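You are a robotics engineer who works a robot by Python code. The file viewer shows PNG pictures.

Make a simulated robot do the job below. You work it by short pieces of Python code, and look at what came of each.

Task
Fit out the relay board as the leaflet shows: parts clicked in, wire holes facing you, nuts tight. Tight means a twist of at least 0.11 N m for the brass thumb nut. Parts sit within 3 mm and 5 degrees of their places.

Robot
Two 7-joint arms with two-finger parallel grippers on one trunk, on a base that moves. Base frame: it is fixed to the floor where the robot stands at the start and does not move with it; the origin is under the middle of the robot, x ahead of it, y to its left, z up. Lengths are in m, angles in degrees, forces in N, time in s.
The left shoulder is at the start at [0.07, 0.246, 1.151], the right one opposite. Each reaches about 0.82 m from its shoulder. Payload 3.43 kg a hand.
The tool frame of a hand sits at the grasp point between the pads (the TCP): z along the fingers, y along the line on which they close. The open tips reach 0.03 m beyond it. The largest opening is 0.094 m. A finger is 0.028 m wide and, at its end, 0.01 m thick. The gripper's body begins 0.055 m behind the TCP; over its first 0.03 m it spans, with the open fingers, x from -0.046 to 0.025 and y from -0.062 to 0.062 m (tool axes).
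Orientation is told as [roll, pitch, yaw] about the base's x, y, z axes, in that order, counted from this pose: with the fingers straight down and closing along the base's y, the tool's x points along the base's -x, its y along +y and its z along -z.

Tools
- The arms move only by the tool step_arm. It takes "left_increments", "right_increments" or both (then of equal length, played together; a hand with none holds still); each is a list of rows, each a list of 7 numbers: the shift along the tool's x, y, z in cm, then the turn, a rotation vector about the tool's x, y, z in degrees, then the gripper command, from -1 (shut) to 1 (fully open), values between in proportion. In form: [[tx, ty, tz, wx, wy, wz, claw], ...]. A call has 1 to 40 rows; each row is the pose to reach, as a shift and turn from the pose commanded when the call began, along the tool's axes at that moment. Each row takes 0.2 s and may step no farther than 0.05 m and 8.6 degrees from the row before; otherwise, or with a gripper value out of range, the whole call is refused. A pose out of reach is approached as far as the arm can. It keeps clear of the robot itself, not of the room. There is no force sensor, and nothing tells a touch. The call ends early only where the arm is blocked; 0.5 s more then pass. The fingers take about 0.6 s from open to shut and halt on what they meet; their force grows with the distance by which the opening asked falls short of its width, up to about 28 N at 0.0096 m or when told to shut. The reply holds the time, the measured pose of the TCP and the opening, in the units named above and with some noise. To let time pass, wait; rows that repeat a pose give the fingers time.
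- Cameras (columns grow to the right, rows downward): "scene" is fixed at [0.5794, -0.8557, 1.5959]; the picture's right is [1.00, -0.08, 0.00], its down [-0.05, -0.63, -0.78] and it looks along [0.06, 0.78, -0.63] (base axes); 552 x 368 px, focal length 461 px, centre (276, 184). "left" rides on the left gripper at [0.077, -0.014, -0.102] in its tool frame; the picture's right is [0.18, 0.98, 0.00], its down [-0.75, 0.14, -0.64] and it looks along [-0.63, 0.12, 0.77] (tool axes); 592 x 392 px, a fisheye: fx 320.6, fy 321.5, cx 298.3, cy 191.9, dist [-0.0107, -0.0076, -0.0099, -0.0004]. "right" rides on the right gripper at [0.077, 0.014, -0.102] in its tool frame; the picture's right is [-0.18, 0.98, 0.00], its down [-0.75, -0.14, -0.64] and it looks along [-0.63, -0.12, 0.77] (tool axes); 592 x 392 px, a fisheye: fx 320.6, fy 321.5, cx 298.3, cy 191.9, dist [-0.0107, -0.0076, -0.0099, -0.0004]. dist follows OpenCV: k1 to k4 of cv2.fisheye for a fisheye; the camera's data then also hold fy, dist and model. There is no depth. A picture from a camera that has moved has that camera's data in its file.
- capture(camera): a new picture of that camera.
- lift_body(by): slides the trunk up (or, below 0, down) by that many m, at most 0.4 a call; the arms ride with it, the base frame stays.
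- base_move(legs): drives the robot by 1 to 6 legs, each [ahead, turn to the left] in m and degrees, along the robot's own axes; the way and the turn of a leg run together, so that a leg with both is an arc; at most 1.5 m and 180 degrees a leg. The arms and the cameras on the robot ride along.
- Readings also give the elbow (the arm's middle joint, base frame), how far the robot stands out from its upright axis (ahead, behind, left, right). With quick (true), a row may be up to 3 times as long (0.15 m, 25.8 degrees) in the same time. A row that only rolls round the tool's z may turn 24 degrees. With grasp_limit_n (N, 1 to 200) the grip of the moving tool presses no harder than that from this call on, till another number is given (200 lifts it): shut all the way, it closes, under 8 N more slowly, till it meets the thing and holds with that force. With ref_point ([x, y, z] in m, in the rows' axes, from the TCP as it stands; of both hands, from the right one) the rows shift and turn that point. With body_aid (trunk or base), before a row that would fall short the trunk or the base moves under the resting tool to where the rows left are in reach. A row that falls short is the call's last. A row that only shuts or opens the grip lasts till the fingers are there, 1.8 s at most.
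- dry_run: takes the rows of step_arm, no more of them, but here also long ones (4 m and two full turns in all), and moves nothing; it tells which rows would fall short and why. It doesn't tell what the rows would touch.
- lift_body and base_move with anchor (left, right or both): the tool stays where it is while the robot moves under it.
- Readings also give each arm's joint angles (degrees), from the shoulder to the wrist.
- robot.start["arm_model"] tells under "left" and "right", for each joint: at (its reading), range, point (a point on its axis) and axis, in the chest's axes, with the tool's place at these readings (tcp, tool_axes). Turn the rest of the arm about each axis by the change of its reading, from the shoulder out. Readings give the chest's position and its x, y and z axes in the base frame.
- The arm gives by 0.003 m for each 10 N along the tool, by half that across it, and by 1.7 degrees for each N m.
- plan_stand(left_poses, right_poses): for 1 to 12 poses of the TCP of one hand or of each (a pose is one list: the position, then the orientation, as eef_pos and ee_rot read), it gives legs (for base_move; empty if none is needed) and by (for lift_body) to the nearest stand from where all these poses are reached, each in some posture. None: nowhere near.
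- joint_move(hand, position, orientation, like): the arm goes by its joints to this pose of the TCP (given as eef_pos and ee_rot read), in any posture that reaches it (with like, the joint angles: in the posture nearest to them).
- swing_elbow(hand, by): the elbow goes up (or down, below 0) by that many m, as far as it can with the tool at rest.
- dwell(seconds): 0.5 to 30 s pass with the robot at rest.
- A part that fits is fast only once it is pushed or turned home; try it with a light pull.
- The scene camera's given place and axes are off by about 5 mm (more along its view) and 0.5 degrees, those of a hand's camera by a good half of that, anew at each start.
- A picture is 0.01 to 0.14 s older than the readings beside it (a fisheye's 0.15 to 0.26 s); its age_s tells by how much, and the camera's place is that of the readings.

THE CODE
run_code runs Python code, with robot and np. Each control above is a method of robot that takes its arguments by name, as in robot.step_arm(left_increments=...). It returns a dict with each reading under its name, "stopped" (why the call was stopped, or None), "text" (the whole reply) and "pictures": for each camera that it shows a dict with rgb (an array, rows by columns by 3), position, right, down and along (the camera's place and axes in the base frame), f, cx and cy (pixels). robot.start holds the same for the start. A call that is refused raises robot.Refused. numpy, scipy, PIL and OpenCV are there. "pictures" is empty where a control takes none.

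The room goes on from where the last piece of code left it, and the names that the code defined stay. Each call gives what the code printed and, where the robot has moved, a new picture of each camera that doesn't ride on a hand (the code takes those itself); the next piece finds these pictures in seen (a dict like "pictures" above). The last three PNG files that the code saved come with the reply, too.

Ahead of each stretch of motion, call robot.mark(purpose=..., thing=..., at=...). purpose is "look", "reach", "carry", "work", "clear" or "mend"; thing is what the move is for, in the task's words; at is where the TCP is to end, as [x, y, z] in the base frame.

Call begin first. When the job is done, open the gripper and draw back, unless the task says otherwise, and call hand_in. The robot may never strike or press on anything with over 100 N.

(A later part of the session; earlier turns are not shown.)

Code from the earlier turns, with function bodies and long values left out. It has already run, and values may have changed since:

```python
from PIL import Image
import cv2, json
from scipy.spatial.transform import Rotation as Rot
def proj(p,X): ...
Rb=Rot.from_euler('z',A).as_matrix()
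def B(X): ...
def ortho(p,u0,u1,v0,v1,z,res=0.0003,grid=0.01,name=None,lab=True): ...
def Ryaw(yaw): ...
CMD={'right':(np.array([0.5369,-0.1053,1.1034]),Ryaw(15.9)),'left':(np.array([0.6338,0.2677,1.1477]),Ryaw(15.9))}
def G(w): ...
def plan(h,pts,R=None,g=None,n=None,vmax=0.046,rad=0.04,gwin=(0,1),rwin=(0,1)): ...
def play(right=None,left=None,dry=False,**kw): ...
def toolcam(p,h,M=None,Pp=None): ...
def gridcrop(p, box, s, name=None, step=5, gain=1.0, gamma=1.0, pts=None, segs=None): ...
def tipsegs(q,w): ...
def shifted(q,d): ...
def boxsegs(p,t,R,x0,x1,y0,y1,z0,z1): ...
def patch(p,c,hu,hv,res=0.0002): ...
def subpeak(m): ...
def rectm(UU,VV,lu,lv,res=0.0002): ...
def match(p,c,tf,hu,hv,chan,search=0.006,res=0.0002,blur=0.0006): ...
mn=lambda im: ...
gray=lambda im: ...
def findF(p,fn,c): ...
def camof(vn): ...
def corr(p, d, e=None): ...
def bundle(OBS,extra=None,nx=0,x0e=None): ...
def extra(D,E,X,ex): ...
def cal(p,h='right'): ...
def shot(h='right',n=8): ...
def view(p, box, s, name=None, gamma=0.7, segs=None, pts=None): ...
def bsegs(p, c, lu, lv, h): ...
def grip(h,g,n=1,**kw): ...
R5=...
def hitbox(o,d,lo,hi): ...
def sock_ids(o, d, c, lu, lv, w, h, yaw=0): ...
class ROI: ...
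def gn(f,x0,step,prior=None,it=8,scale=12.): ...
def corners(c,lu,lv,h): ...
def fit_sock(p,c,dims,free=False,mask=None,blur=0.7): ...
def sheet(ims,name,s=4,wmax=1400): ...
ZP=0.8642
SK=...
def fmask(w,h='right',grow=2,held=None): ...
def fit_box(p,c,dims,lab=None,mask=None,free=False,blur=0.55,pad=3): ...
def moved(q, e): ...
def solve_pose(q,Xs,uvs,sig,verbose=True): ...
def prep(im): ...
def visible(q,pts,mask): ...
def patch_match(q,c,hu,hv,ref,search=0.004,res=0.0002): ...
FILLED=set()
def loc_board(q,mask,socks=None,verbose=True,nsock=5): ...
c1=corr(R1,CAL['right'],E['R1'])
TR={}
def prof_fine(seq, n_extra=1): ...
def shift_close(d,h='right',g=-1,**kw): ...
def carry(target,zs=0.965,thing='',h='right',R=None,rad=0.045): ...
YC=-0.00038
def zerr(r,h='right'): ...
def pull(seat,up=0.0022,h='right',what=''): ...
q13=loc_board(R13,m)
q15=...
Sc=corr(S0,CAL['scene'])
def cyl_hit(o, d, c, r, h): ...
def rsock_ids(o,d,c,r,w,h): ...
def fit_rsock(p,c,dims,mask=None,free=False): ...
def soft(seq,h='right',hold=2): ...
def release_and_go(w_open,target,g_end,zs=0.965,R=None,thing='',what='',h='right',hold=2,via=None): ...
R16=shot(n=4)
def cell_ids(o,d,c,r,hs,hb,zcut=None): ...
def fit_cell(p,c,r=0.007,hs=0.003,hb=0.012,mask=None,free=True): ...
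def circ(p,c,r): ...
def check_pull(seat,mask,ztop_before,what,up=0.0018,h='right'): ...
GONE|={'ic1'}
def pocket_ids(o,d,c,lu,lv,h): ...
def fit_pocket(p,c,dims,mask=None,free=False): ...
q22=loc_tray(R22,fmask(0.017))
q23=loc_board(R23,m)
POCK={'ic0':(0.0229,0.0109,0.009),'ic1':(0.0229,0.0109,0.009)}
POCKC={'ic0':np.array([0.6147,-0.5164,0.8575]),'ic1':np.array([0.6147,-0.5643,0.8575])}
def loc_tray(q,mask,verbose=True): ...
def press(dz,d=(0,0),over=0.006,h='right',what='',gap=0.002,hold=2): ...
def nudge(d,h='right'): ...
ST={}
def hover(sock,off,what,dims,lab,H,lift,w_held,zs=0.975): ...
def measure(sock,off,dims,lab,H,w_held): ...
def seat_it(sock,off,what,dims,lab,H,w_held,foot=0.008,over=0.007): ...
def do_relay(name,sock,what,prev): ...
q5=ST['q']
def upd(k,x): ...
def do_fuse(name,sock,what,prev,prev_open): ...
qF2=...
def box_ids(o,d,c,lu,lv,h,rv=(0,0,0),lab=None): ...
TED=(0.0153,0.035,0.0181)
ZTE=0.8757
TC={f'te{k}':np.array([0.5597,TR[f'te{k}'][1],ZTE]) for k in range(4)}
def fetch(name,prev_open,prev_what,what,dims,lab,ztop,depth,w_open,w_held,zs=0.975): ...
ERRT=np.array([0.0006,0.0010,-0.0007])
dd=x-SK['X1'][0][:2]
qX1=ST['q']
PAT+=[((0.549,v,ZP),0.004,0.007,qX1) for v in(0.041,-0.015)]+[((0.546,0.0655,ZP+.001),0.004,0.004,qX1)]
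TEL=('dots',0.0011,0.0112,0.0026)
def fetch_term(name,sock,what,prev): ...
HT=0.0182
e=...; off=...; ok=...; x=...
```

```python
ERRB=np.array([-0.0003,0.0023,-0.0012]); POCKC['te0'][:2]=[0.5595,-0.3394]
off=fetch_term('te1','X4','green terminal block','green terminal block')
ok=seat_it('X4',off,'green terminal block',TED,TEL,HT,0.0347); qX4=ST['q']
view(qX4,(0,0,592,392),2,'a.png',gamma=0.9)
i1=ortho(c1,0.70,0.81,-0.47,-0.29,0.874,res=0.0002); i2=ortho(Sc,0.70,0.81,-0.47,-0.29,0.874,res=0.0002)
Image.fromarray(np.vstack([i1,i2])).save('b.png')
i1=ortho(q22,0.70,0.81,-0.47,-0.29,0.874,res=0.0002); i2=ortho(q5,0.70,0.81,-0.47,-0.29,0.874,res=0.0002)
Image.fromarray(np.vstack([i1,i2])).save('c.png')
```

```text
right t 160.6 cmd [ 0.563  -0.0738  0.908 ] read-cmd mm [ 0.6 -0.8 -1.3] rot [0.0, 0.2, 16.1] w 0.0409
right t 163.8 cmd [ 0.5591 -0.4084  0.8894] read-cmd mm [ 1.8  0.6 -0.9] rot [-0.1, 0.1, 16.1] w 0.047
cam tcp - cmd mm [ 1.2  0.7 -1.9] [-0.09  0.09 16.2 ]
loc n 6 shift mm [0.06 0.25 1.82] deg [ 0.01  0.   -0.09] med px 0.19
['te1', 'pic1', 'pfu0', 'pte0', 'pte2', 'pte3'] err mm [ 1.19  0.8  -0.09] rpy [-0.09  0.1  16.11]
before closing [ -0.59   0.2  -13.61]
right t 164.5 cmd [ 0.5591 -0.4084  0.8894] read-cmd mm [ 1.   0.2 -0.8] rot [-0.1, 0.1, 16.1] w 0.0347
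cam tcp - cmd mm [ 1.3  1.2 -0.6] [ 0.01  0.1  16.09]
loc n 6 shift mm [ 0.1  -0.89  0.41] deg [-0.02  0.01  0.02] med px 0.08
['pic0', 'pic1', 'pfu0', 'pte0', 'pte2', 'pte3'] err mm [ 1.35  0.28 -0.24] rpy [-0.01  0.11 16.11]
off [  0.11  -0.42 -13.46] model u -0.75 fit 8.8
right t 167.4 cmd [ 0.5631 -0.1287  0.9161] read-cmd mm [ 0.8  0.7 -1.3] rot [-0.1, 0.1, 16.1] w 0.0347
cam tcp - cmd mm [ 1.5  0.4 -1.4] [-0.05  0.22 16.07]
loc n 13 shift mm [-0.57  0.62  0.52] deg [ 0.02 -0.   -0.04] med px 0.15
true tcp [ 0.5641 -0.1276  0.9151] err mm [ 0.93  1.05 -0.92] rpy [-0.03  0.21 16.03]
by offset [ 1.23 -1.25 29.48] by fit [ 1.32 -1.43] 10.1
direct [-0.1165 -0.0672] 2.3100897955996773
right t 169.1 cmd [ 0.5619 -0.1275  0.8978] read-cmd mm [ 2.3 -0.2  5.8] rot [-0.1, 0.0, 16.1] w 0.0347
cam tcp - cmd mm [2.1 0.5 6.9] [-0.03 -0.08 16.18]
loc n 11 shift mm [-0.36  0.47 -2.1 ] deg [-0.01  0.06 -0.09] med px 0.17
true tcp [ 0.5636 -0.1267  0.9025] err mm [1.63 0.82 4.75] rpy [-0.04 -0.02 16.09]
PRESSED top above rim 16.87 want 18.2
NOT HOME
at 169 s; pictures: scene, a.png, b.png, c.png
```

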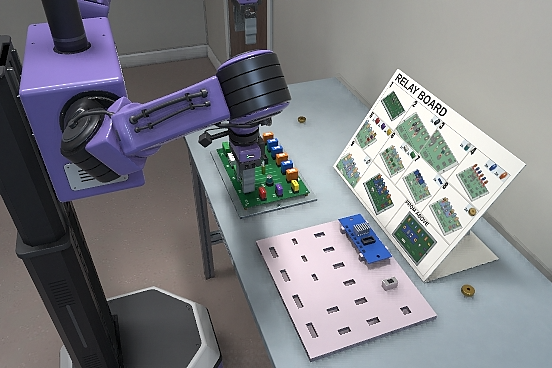

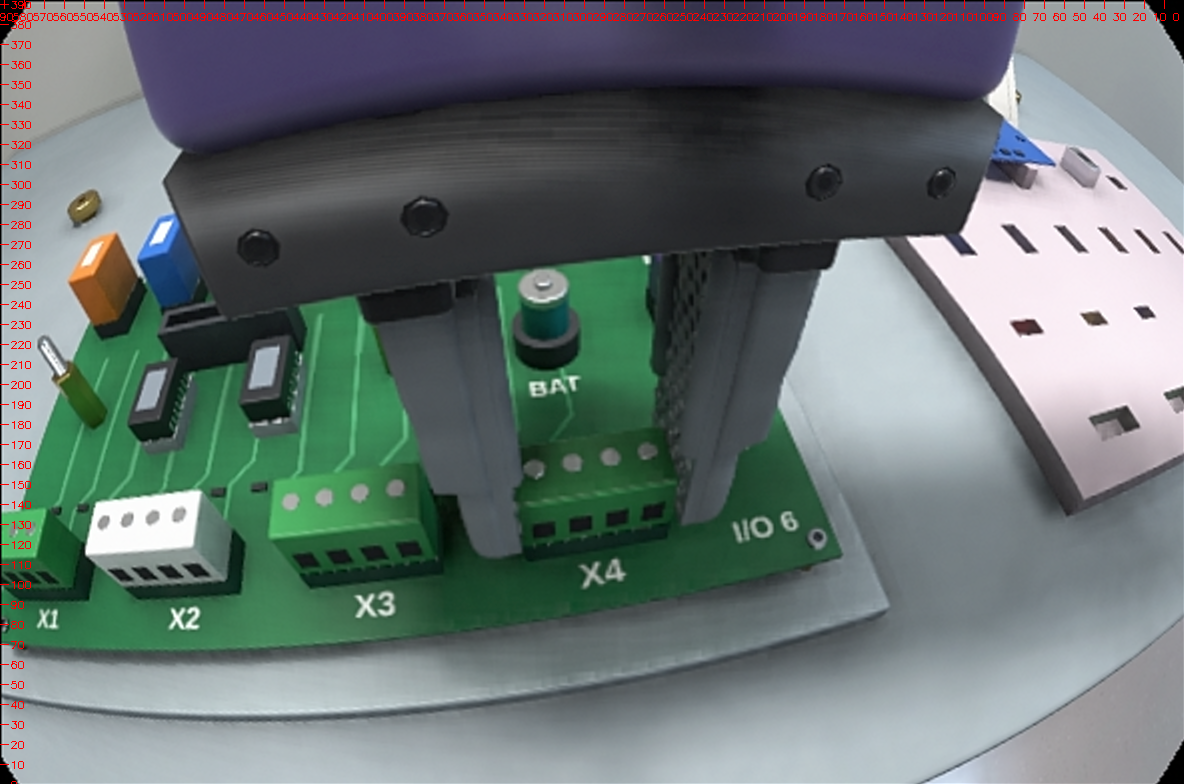

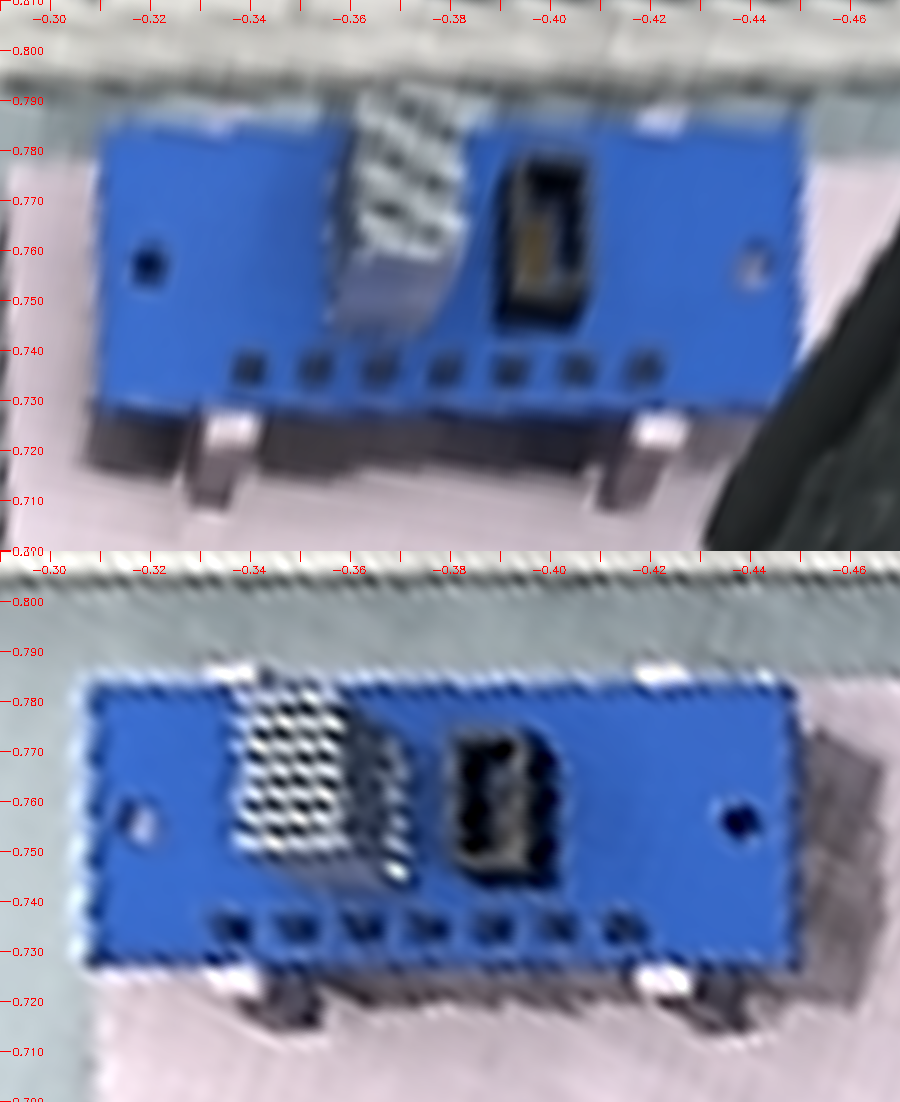

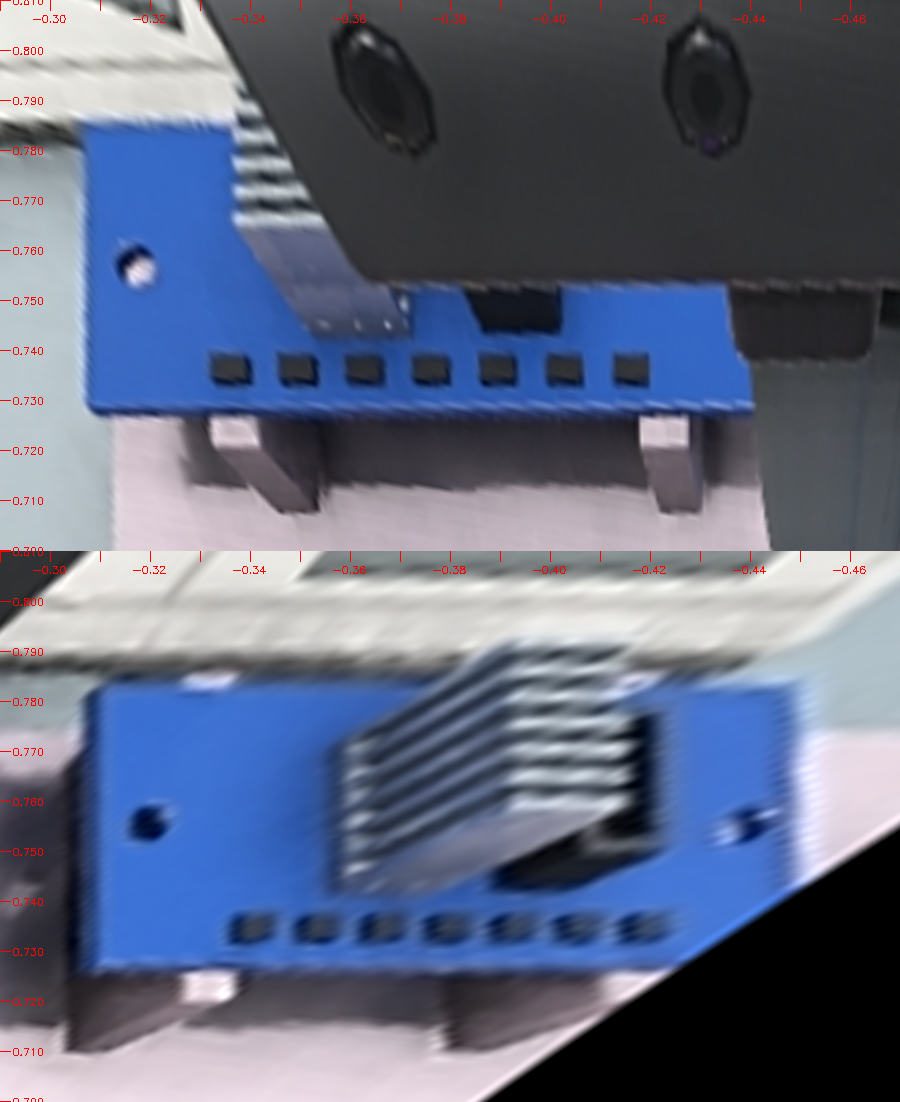

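```python
top=B(qX4['t'])[2]+off[2]-SK['X4'][0][2]
q,rise=check_pull(ST['seat']+top-HT,ST['m'],B(qX4['t'])[2],'green terminal block',up=0.0016)
if rise<0.0005: FILLED.add('X4')
qX4=q
# studs
def stud_ids(o,d,c,r,zs):
    t1,f1,_,_=cyl_hit(o,d,c,r,c[2]-zs); t2,f2,_,_=cyl_hit(o,d,np.array([c[0],c[1],zs]),0.0043,zs-ZP)
    return np.where(np.isfinite(t1)&(t1<=t2),f1,np.where(np.isfinite(t2),2+f2,0))
def fit_stud(qs,c):
    ros=[ROI(q,corners((c[0],c[1],0.905),0.010,0.010,0.030)@Rb.T,pad=2) for q in qs]
    f=lambda x:np.concatenate([ro.res(stud_ids(ro.o,ro.d,np.array(x[:3]),x[3],x[4]),5,.55) for ro in ros])
    x,e=gn(f,[c[0],c[1],0.904,0.0025,0.886],0.00015,scale=20,it=12)
    return x,e,[ro.res(stud_ids(ro.o,ro.d,np.array(x[:3]),x[3],x[4]),5,.55,img=True) for ro in ros]
xl,e,il=fit_stud([R5,q15,q23,q13],(0.6268,0.041)); print('stud L',xl*1000,e)
xr,e,ir=fit_stud([R5,q5,q23,qF2],(0.6268,-0.079)); print('stud R',xr*1000,e)
sheet(il+ir,'a.png',4)
i1=view(q22,(440,180,560,290),7,gamma=0.9); Image.fromarray(i1).save('b.png')
i1=view(R16,(490,80,592,230),6,gamma=0.9); i2=view(qF2,(0,240,130,340),6,gamma=0.9); sheet([i1[::-1,::-1],i2[::-1,::-1]],'c.png',1)
```

```text
right t 169.8 cmd [ 0.5619 -0.1275  0.905 ] read-cmd mm [ 2.3 -0.2 -1.4] rot [-0.1, 0.0, 16.1] w 0.0347
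cam tcp - cmd mm [ 2.1  0.4 -0.4] [-0.05 -0.03 16.18]
loc n 11 shift mm [-0.23  0.55 -2.01] deg [-0.02  0.11 -0.07] med px 0.15
true tcp [ 0.5636 -0.1266  0.9025] err mm [ 1.7   0.83 -2.54] rpy [-0.07  0.08 16.11]
rise under pull mm -0.03 pull mm 2.54
stud L [626.6725  41.1759 905.1165   2.1738 889.0916] 23.427334188115136
stud R [626.575  -79.0564 905.3769   2.1537 889.8488] 24.7533805561664
at 170 s; pictures: scene, a.png, b.png, c.png
```

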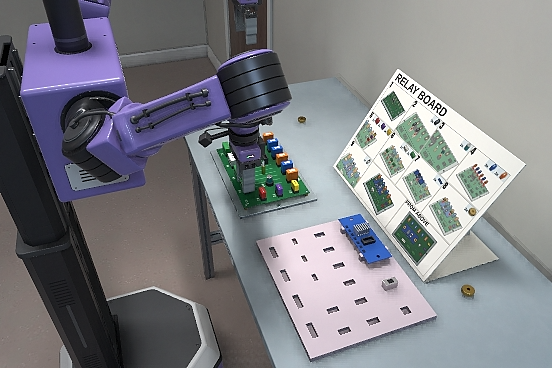

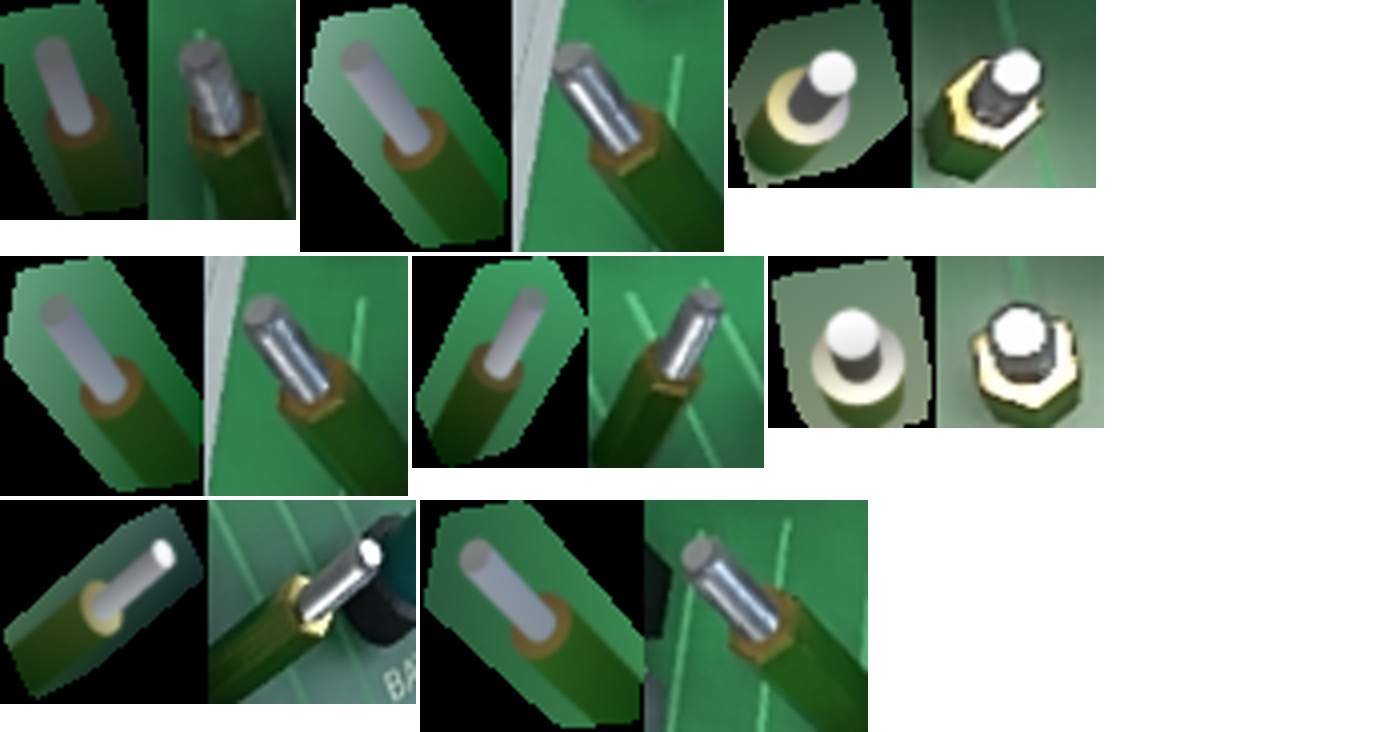

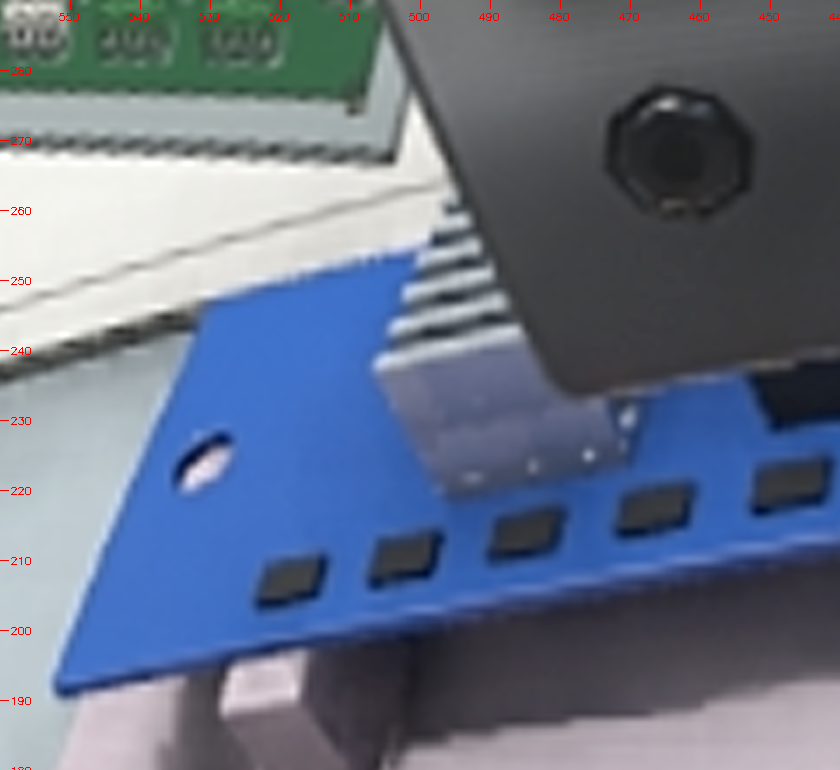

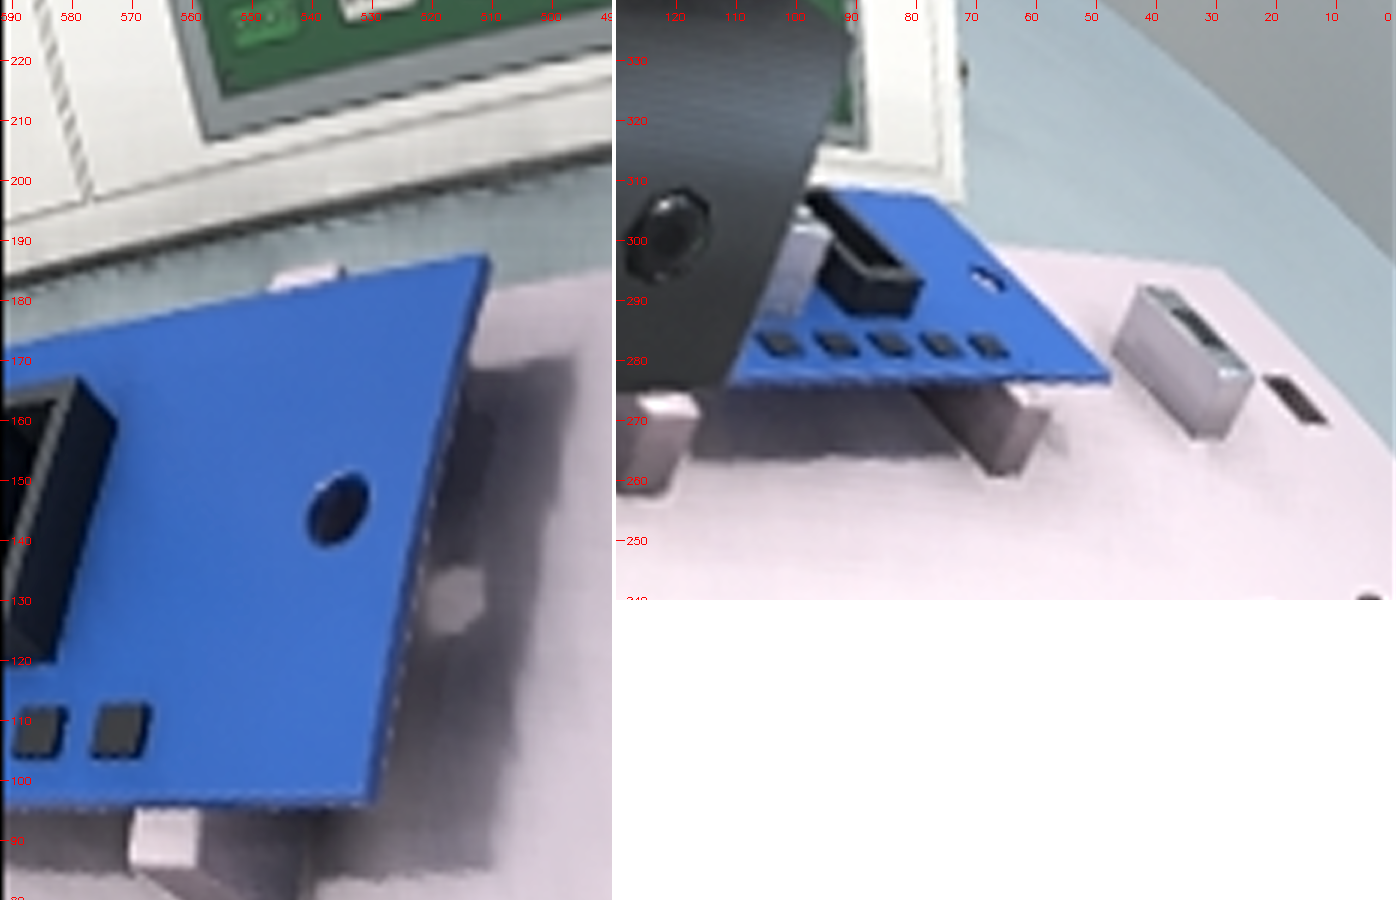

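```python
STUD={'L':np.array([0.6267,0.0411,0.9052]),'R':np.array([0.6266,-0.0790,0.9052])}; ZSO=0.8892
r=release_and_go(0.041,np.array([0.758,-0.3635,0.9105])-ERRT,G(0.030),zs=0.965,thing='blue board by its heat sink',what='green terminal block',hold=2)
Rd=shot(n=4); qd=loc_tray(Rd,fmask(0.03))
view(qd,(0,0,592,392),2,'a.png',gamma=0.9); view(qd,(215,85,395,225),6,'b.png')
ortho(qd,0.70,0.81,-0.47,-0.29,0.875,res=0.00015,name='c.png')
```

```text
right t 170.5 cmd [ 0.5619 -0.1275  0.905 ] read-cmd mm [ 0.9  0.9 -1.5] rot [-0.1, 0.0, 16.1] w 0.0408
right t 173.5 cmd [ 0.7574 -0.3645  0.9112] read-cmd mm [0.4 0.2 0.2] rot [0.2, -0.1, 15.7] w 0.0303
cam tcp - cmd mm [-0.7  0.3 -0.2] [ 0.23 -0.03 15.81]
loc n 2 shift mm [-0.23  0.68  0.75] deg [-0.    0.   -0.01] med px 0.08
['prel3', 'prel4'] err mm [-0.95  1.    0.54] rpy [ 0.22 -0.03 15.8 ]
at 174 s; pictures: scene, a.png, b.png, c.png
```

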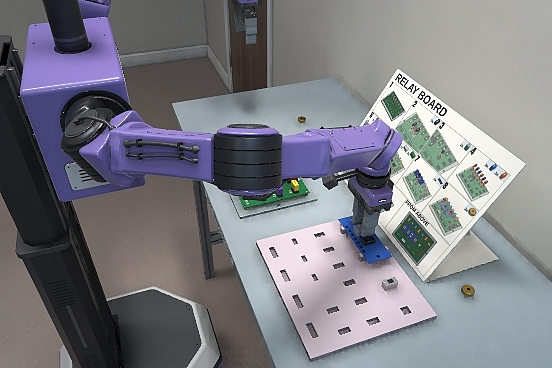

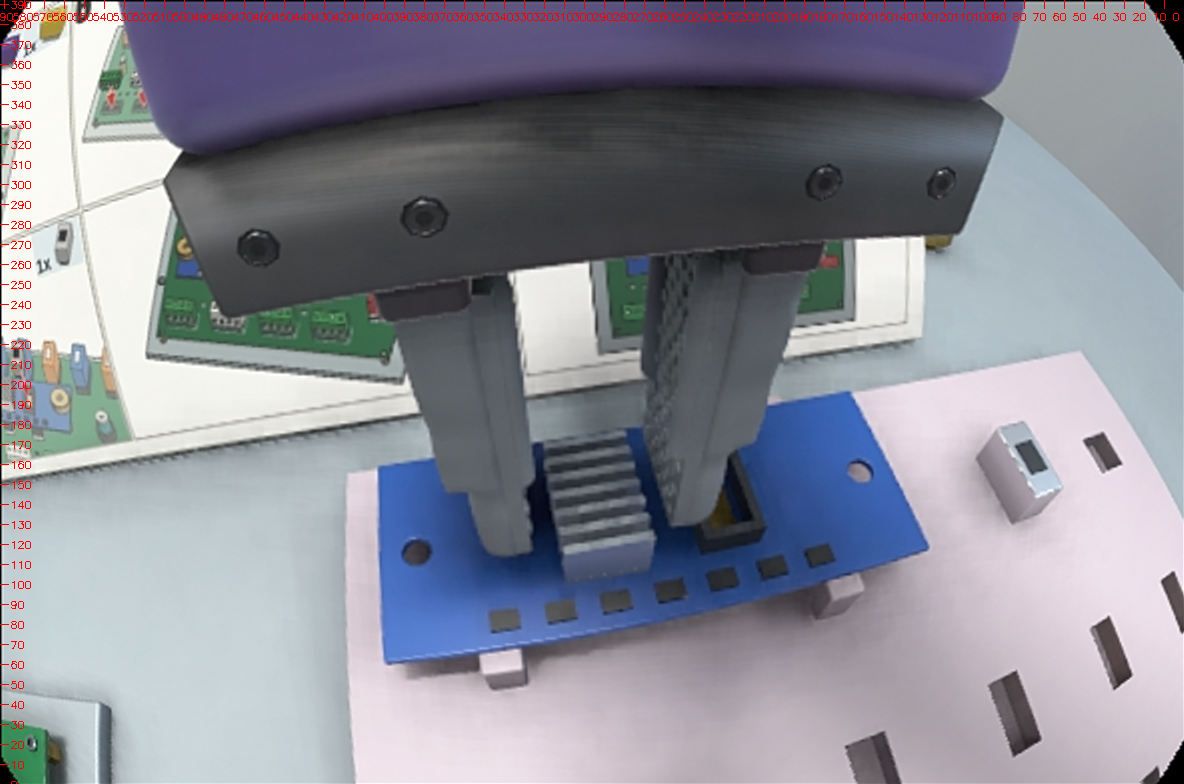

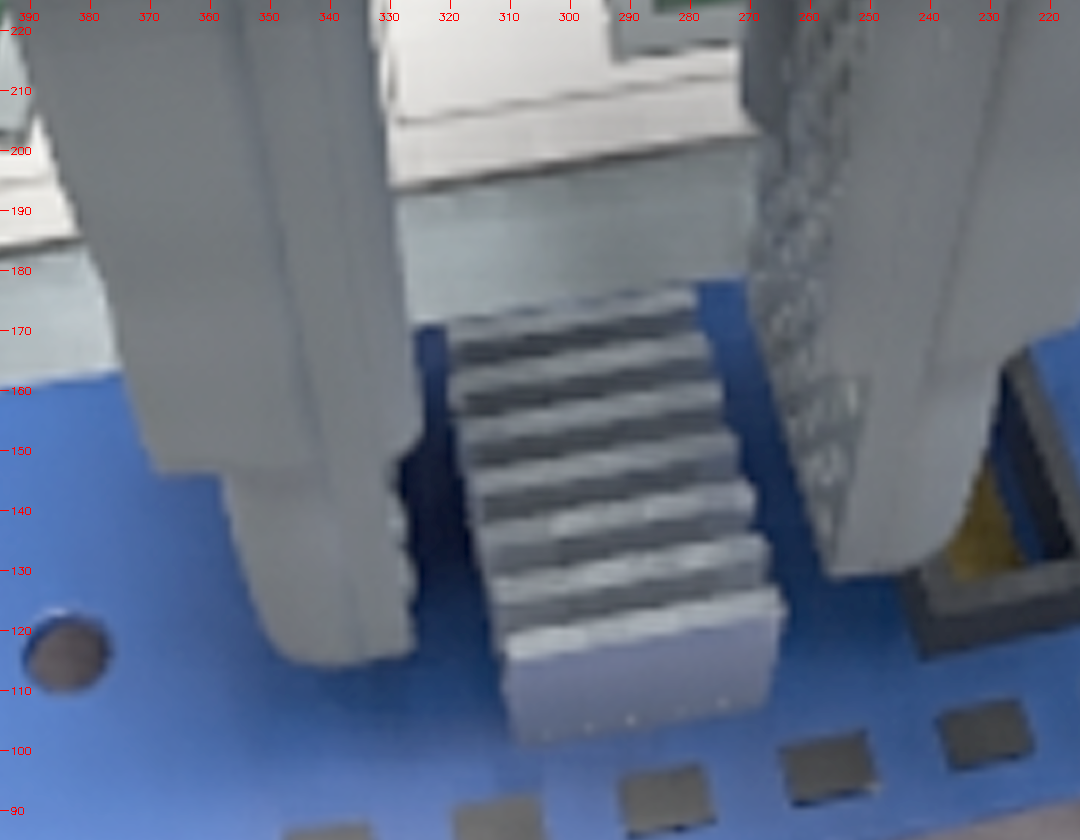

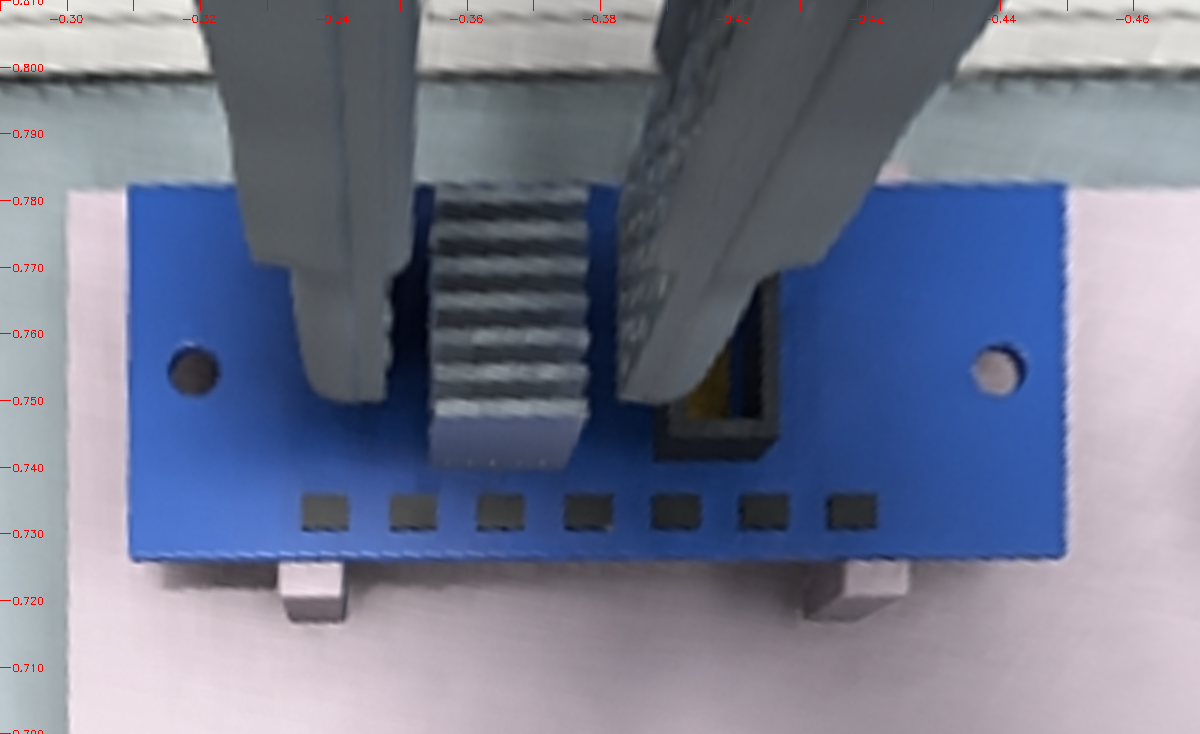

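```python
def hole_ids(o,d,c,r,th):
    o=o-c; t=-o[2]/d[...,2]; Pp=o+d*t[...,None]; inn=np.hypot(Pp[...,0],Pp[...,1])<r
    t=(-th-o[2])/d[...,2]; Q=o+d*t[...,None]; return np.where(inn,np.where(np.hypot(Q[...,0],Q[...,1])<r,2,1),0)
def fit_hole(p,c,r=0.0038,free=True):
    ro=ROI(p,corners(c,2*r,2*r,0)@Rb.T,pad=3)
    ids=lambda x:hole_ids(ro.o,ro.d,np.array([x[0],x[1],c[2]]),x[2] if free else r,0.0016)
    x,e=gn(lambda x:ro.res(ids(x),3,.55),list(c[:2])+([r] if free else []),0.00012)
    return x,e,ro.res(ids(x),3,.55,img=True)
def holes(q,z,gl,gr):
    xl,e1,i1=fit_hole(q,(*gl,z)); xr,e2,i2=fit_hole(q,(*gr,z)); o=B(q['position'])
    a=np.r_[xl[:2],z]; b=np.r_[xr[:2],z]; k=0.120/np.linalg.norm(a-b)
    return o+(a-o)*k,o+(b-o)*k,(xl[2]*k,xr[2]*k,e1,e2),[i1,i2]
a,b,info,ims=holes(qd,0.8758,(0.7541,-0.3192),(0.7544,-0.4393)); print(a,b,info)
t,R=CMD['right']; t1=t+Rb@np.array([0,-0.0007,-0.0005]); t2=t+Rb@np.array([0,-0.0007,-0.0075])
robot.mark(purpose='reach',thing='blue board by its heat sink',at=t2.tolist())
r=play([(t1,R,G(0.0238)),(t1+(t2-t1)*0.3,R,G(0.0238)),(t2,R,G(0.0238)),(t2,R,G(0.0238)),(t2,R,-1)])
qe=loc_tray(shot(n=4),fmask(0.023))
a2,b2,info,ims2=holes(qe,0.8758,a[:2],b[:2]); print(a2,b2,info); print('tcp',B(qe['t']))
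view(qe,(215,85,395,225),6,'a.png'); sheet(ims+ims2,'b.png',8)
```

```text
[ 0.7538 -0.3192  0.876 ] [ 0.754  -0.4392  0.876 ] (np.float64(0.003783134443467646), np.float64(0.003782900640976581), 5.635953887326349, 5.534828296980891)
right t 175.3 cmd [ 0.7574 -0.3652  0.9037] read-cmd mm [ 0.7  1.7 -0.8] rot [0.2, -0.1, 15.7] w 0.019
cam tcp - cmd mm [ 1.4  1.5 -1. ] [ 0.29 -0.07 15.69]
loc n 2 shift mm [-1.    0.11  2.13] deg [-0.01  0.    0.  ] med px 0.06
['prel3', 'prel4'] err mm [0.45 1.63 1.15] rpy [ 0.29 -0.07 15.69]
[ 0.755  -0.3187  0.8762] [ 0.7539 -0.4387  0.8762] (np.float64(0.003780574062352027), np.float64(0.003747738459547433), 4.622695420735815, 5.801290913551791)
tcp [ 0.7578 -0.3636  0.9048]
at 175 s; pictures: scene, a.png, b.png
```

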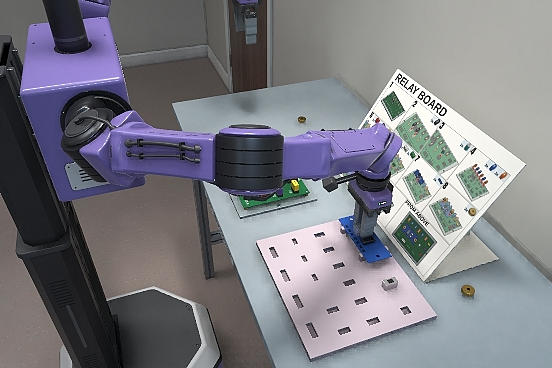

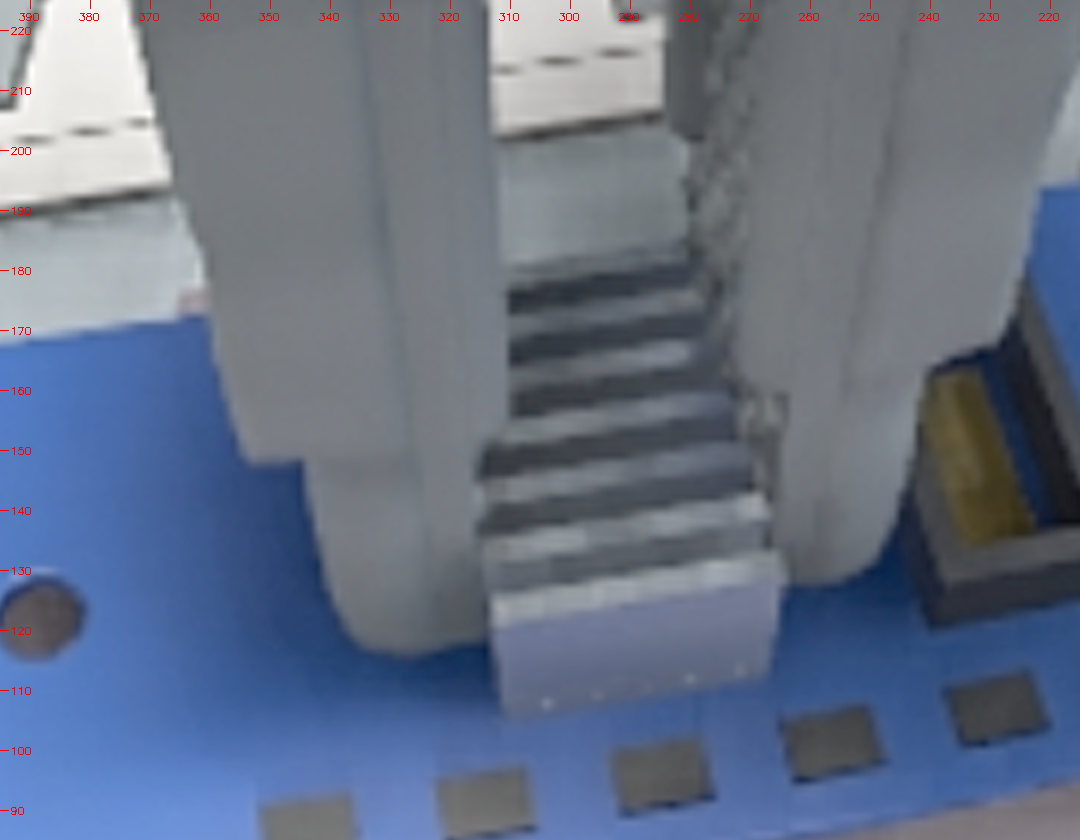

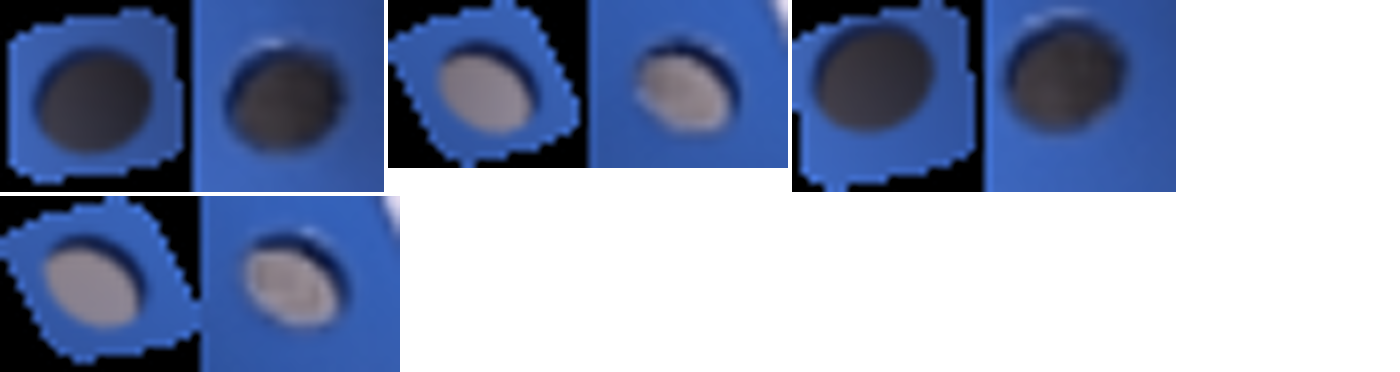

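```python
oL=a2-B(qe['t']); oR=b2-B(qe['t']); oC=(oL+oR)/2; sC=(STUD['L']+STUD['R'])/2
ERRB=np.array([0.0002,0.0019,-0.001])
r=carry(sC+[0,0,0.0016+0.004]-oC-ERRB,zs=0.99,thing='blue board onto the studs and header',R=Ryaw(16.3))
Rf=shot(n=4)
m=fmask(0.02,held=(-0.026,0.033,-0.087,0.057,0.012,0.031))
FILLED.add('HD')
qf=loc_board(Rf,m)
view(qf,(0,0,592,392),2,'a.png',gamma=0.9)
t=B(qf['t']); a3,b3,info,ims=holes(qf,t[2]+oC[2],(t+oL)[:2],(t+oR)[:2]); print((a3-STUD['L'])*1000,(b3-STUD['R'])*1000,info); sheet(ims,'b.png',8)
```

```text
right t 178.6 cmd [ 0.6298 -0.0058  0.9404] read-cmd mm [-0.1  2.6 -0.2] rot [0.0, 0.1, 16.1] w 0.019
cam tcp - cmd mm [-1.2  3.3 -0.7] [-0.02  0.17 16.13]
loc n 14 shift mm [0.34 0.26 0.34] deg [ 0.02 -0.01  0.01] med px 0.1
true tcp [ 0.629  -0.0021  0.94  ] err mm [-0.82  3.64 -0.38] rpy [-0.    0.16 16.15]
[-1.2917  1.4454  6.5792] [-1.0362  1.5455  6.5792] (np.float64(0.003706501260875238), np.float64(0.003837970465629932), 4.1953184975448226, 7.5100152853546245)
at 179 s; pictures: scene, a.png, b.png
```

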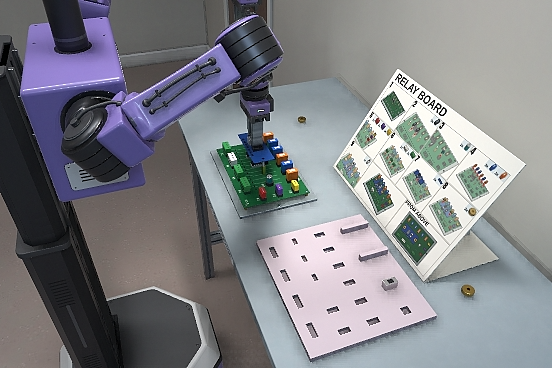

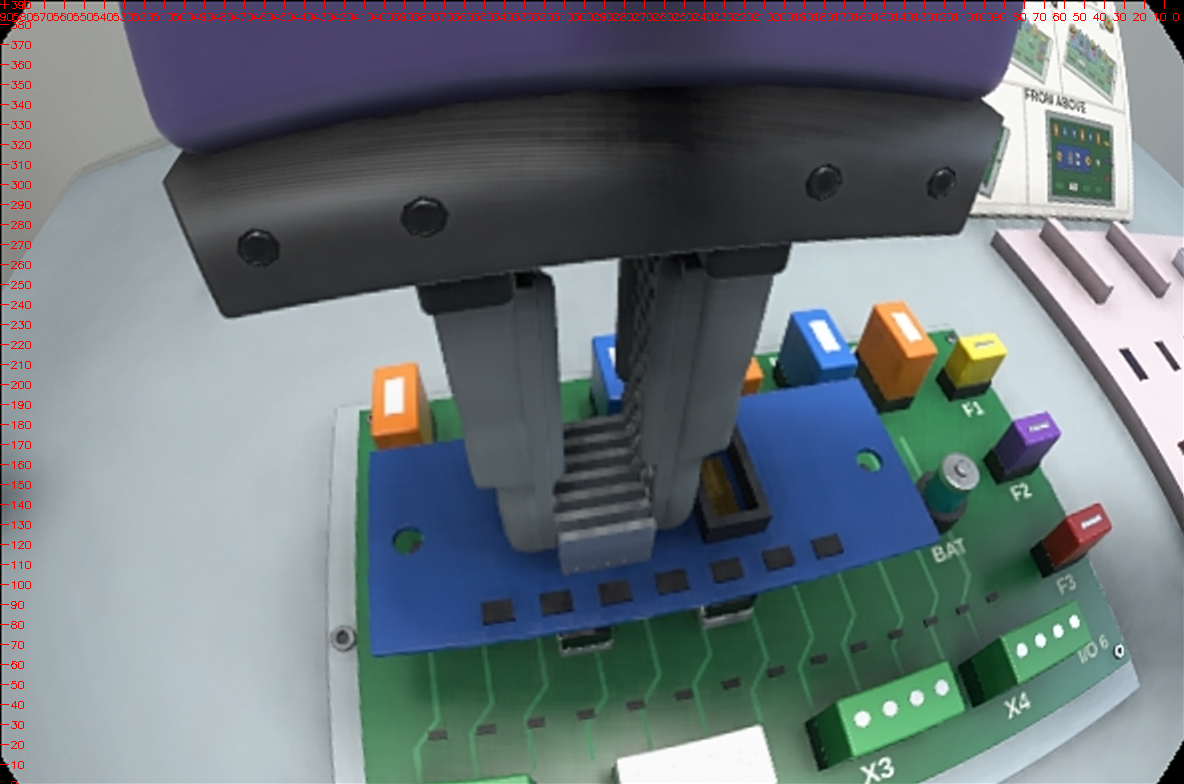

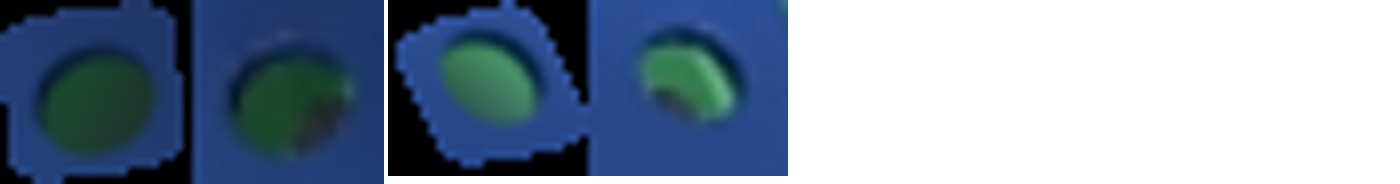

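```python
t,R=CMD['right']; t1=t+Rb@np.array([0.0011,-0.0014,0])
robot.mark(purpose='carry',thing='blue board onto the studs and header',at=(t1-[0,0,0.0207]).tolist())
r=play([(t1-[0,0,z],R,-1) for z in (0.0008,0.003,0.006,0.0068,0.0068,0.0068)])
qg=loc_board(shot(n=4),m); t=B(qg['t'])
oL2=a3-B(qf['t']); oR2=b3-B(qf['t'])
print('by offset',(t+oL2-STUD['L'])*1000,(t+oR2-STUD['R'])*1000)
ims=[]
for o_,k in ((oL2,'L'),(oR2,'R')):
    uv=proj(qg,Rb@(t+o_)); bx=(uv[0]-20,uv[1]-20,uv[0]+20,uv[1]+20)
    ims+=[view(qg,bx,8,gamma=.8),view(qg,bx,8,gamma=.8,segs=[circ(qg,t+o_,.00378),circ(qg,STUD[k],.0022)])]
Image.fromarray(np.hstack(ims)).save('a.png')
```

```text
right t 179.9 cmd [ 0.6309 -0.0072  0.9336] read-cmd mm [ 0.5  1.8 -0. ] rot [0.1, 0.1, 16.0] w 0.019
cam tcp - cmd mm [-0.5  1.9  0.2] [ 0.14  0.23 16.14]
loc n 15 shift mm [-0.27  0.87 -0.71] deg [-0.07 -0.02  0.02] med px 0.09
true tcp [ 0.6302 -0.0045  0.9331] err mm [-0.71  2.63 -0.51] rpy [ 0.07  0.21 16.16]
by offset [-0.0817 -0.9618 -0.3535] [ 0.1738 -0.8617 -0.3535]
Traceback (most recent call last):
  File "code60", line 12, in <module>
    Image.fromarray(np.hstack(ims)).save('a.png')
                    ~~~~~~~~~^^^^^
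ValueError: all the input array dimensions except for the concatenation axis must match exactly, but along dimension 0, the array at index 0 has size 319 and the array at index 2 has size 320
at 180 s; pictures: scene
```

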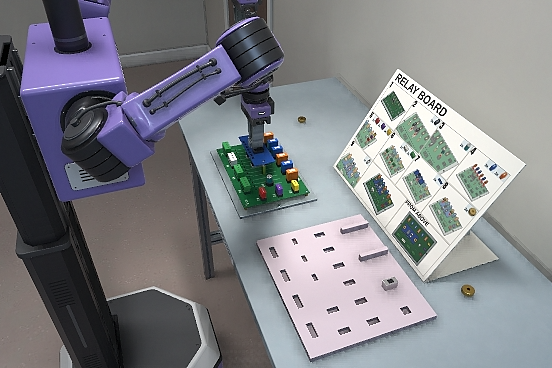

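```python
def holeview(q,name):
    ims=[]; t=B(q['t'])
    for o_,k in ((oL2,'L'),(oR2,'R')):
        uv=np.round(proj(q,Rb@(t+o_))); bx=(uv[0]-20,uv[1]-20,uv[0]+20,uv[1]+20)
        ims+=[view(q,bx,8,gamma=.8),view(q,bx,8,gamma=.8,segs=[circ(q,t+o_,.00378),circ(q,STUD[k],.0022)])]
    Image.fromarray(np.hstack(ims)).save(name)
holeview(qg,'a.png')
```

```text
at 180 s; pictures: a.png
```

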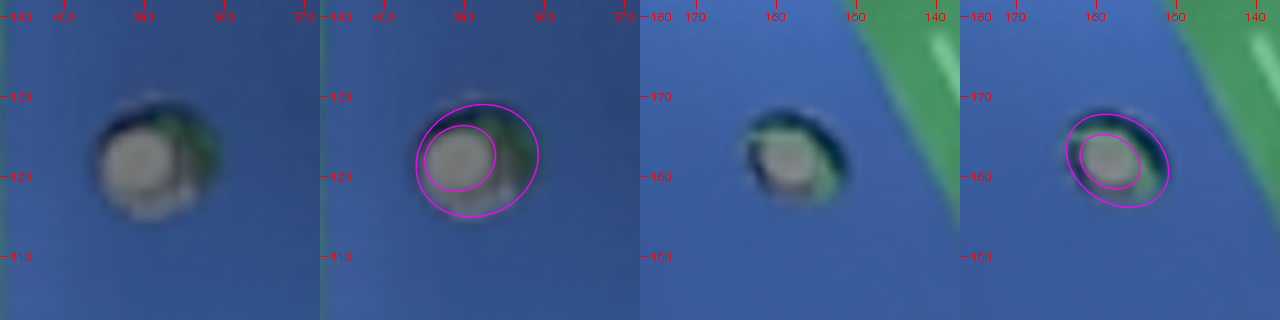

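```python
r,seat=press(0.0140,(0.0,0.0007),over=0.007,what='blue board',gap=0.004)
qh=loc_board(shot(n=4),m); t=B(qh['t']); print('board top by offset',t[2]+oL2[2],(t+oL2-STUD['L'])*1000)
view(qh,(0,0,592,392),2,'a.png',gamma=0.9); holeview(qh,'b.png')
# did the board shift in the grip? compare the pixels of the board with the hover picture
d_=cv2.absdiff(cv2.GaussianBlur(qh['rgb'],(0,0),.7),cv2.GaussianBlur(qg['rgb'],(0,0),.7)); Image.fromarray(np.clip(d_[::-1,::-1]*4.,0,255).astype(np.uint8)).resize((1184,784)).save('c.png')
```

```text
right t 181.6 cmd [ 0.6309 -0.0065  0.9126] read-cmd mm [0.  0.7 9.4] rot [0.2, -0.1, 16.2] w 0.019
cam tcp - cmd mm [-0.7  1.7  9.5] [ 0.25 -0.11 16.15]
loc n 14 shift mm [-0.55  1.14 -1.32] deg [-0.02 -0.04 -0.06] med px 0.12
true tcp [ 0.6297 -0.0037  0.9208] err mm [-1.19  2.73  8.23] rpy [ 0.23 -0.16 16.09]
board top by offset 0.892588097517074 [ -0.5601  -0.1591 -12.6119]
at 182 s; pictures: scene, a.png, b.png, c.png
```

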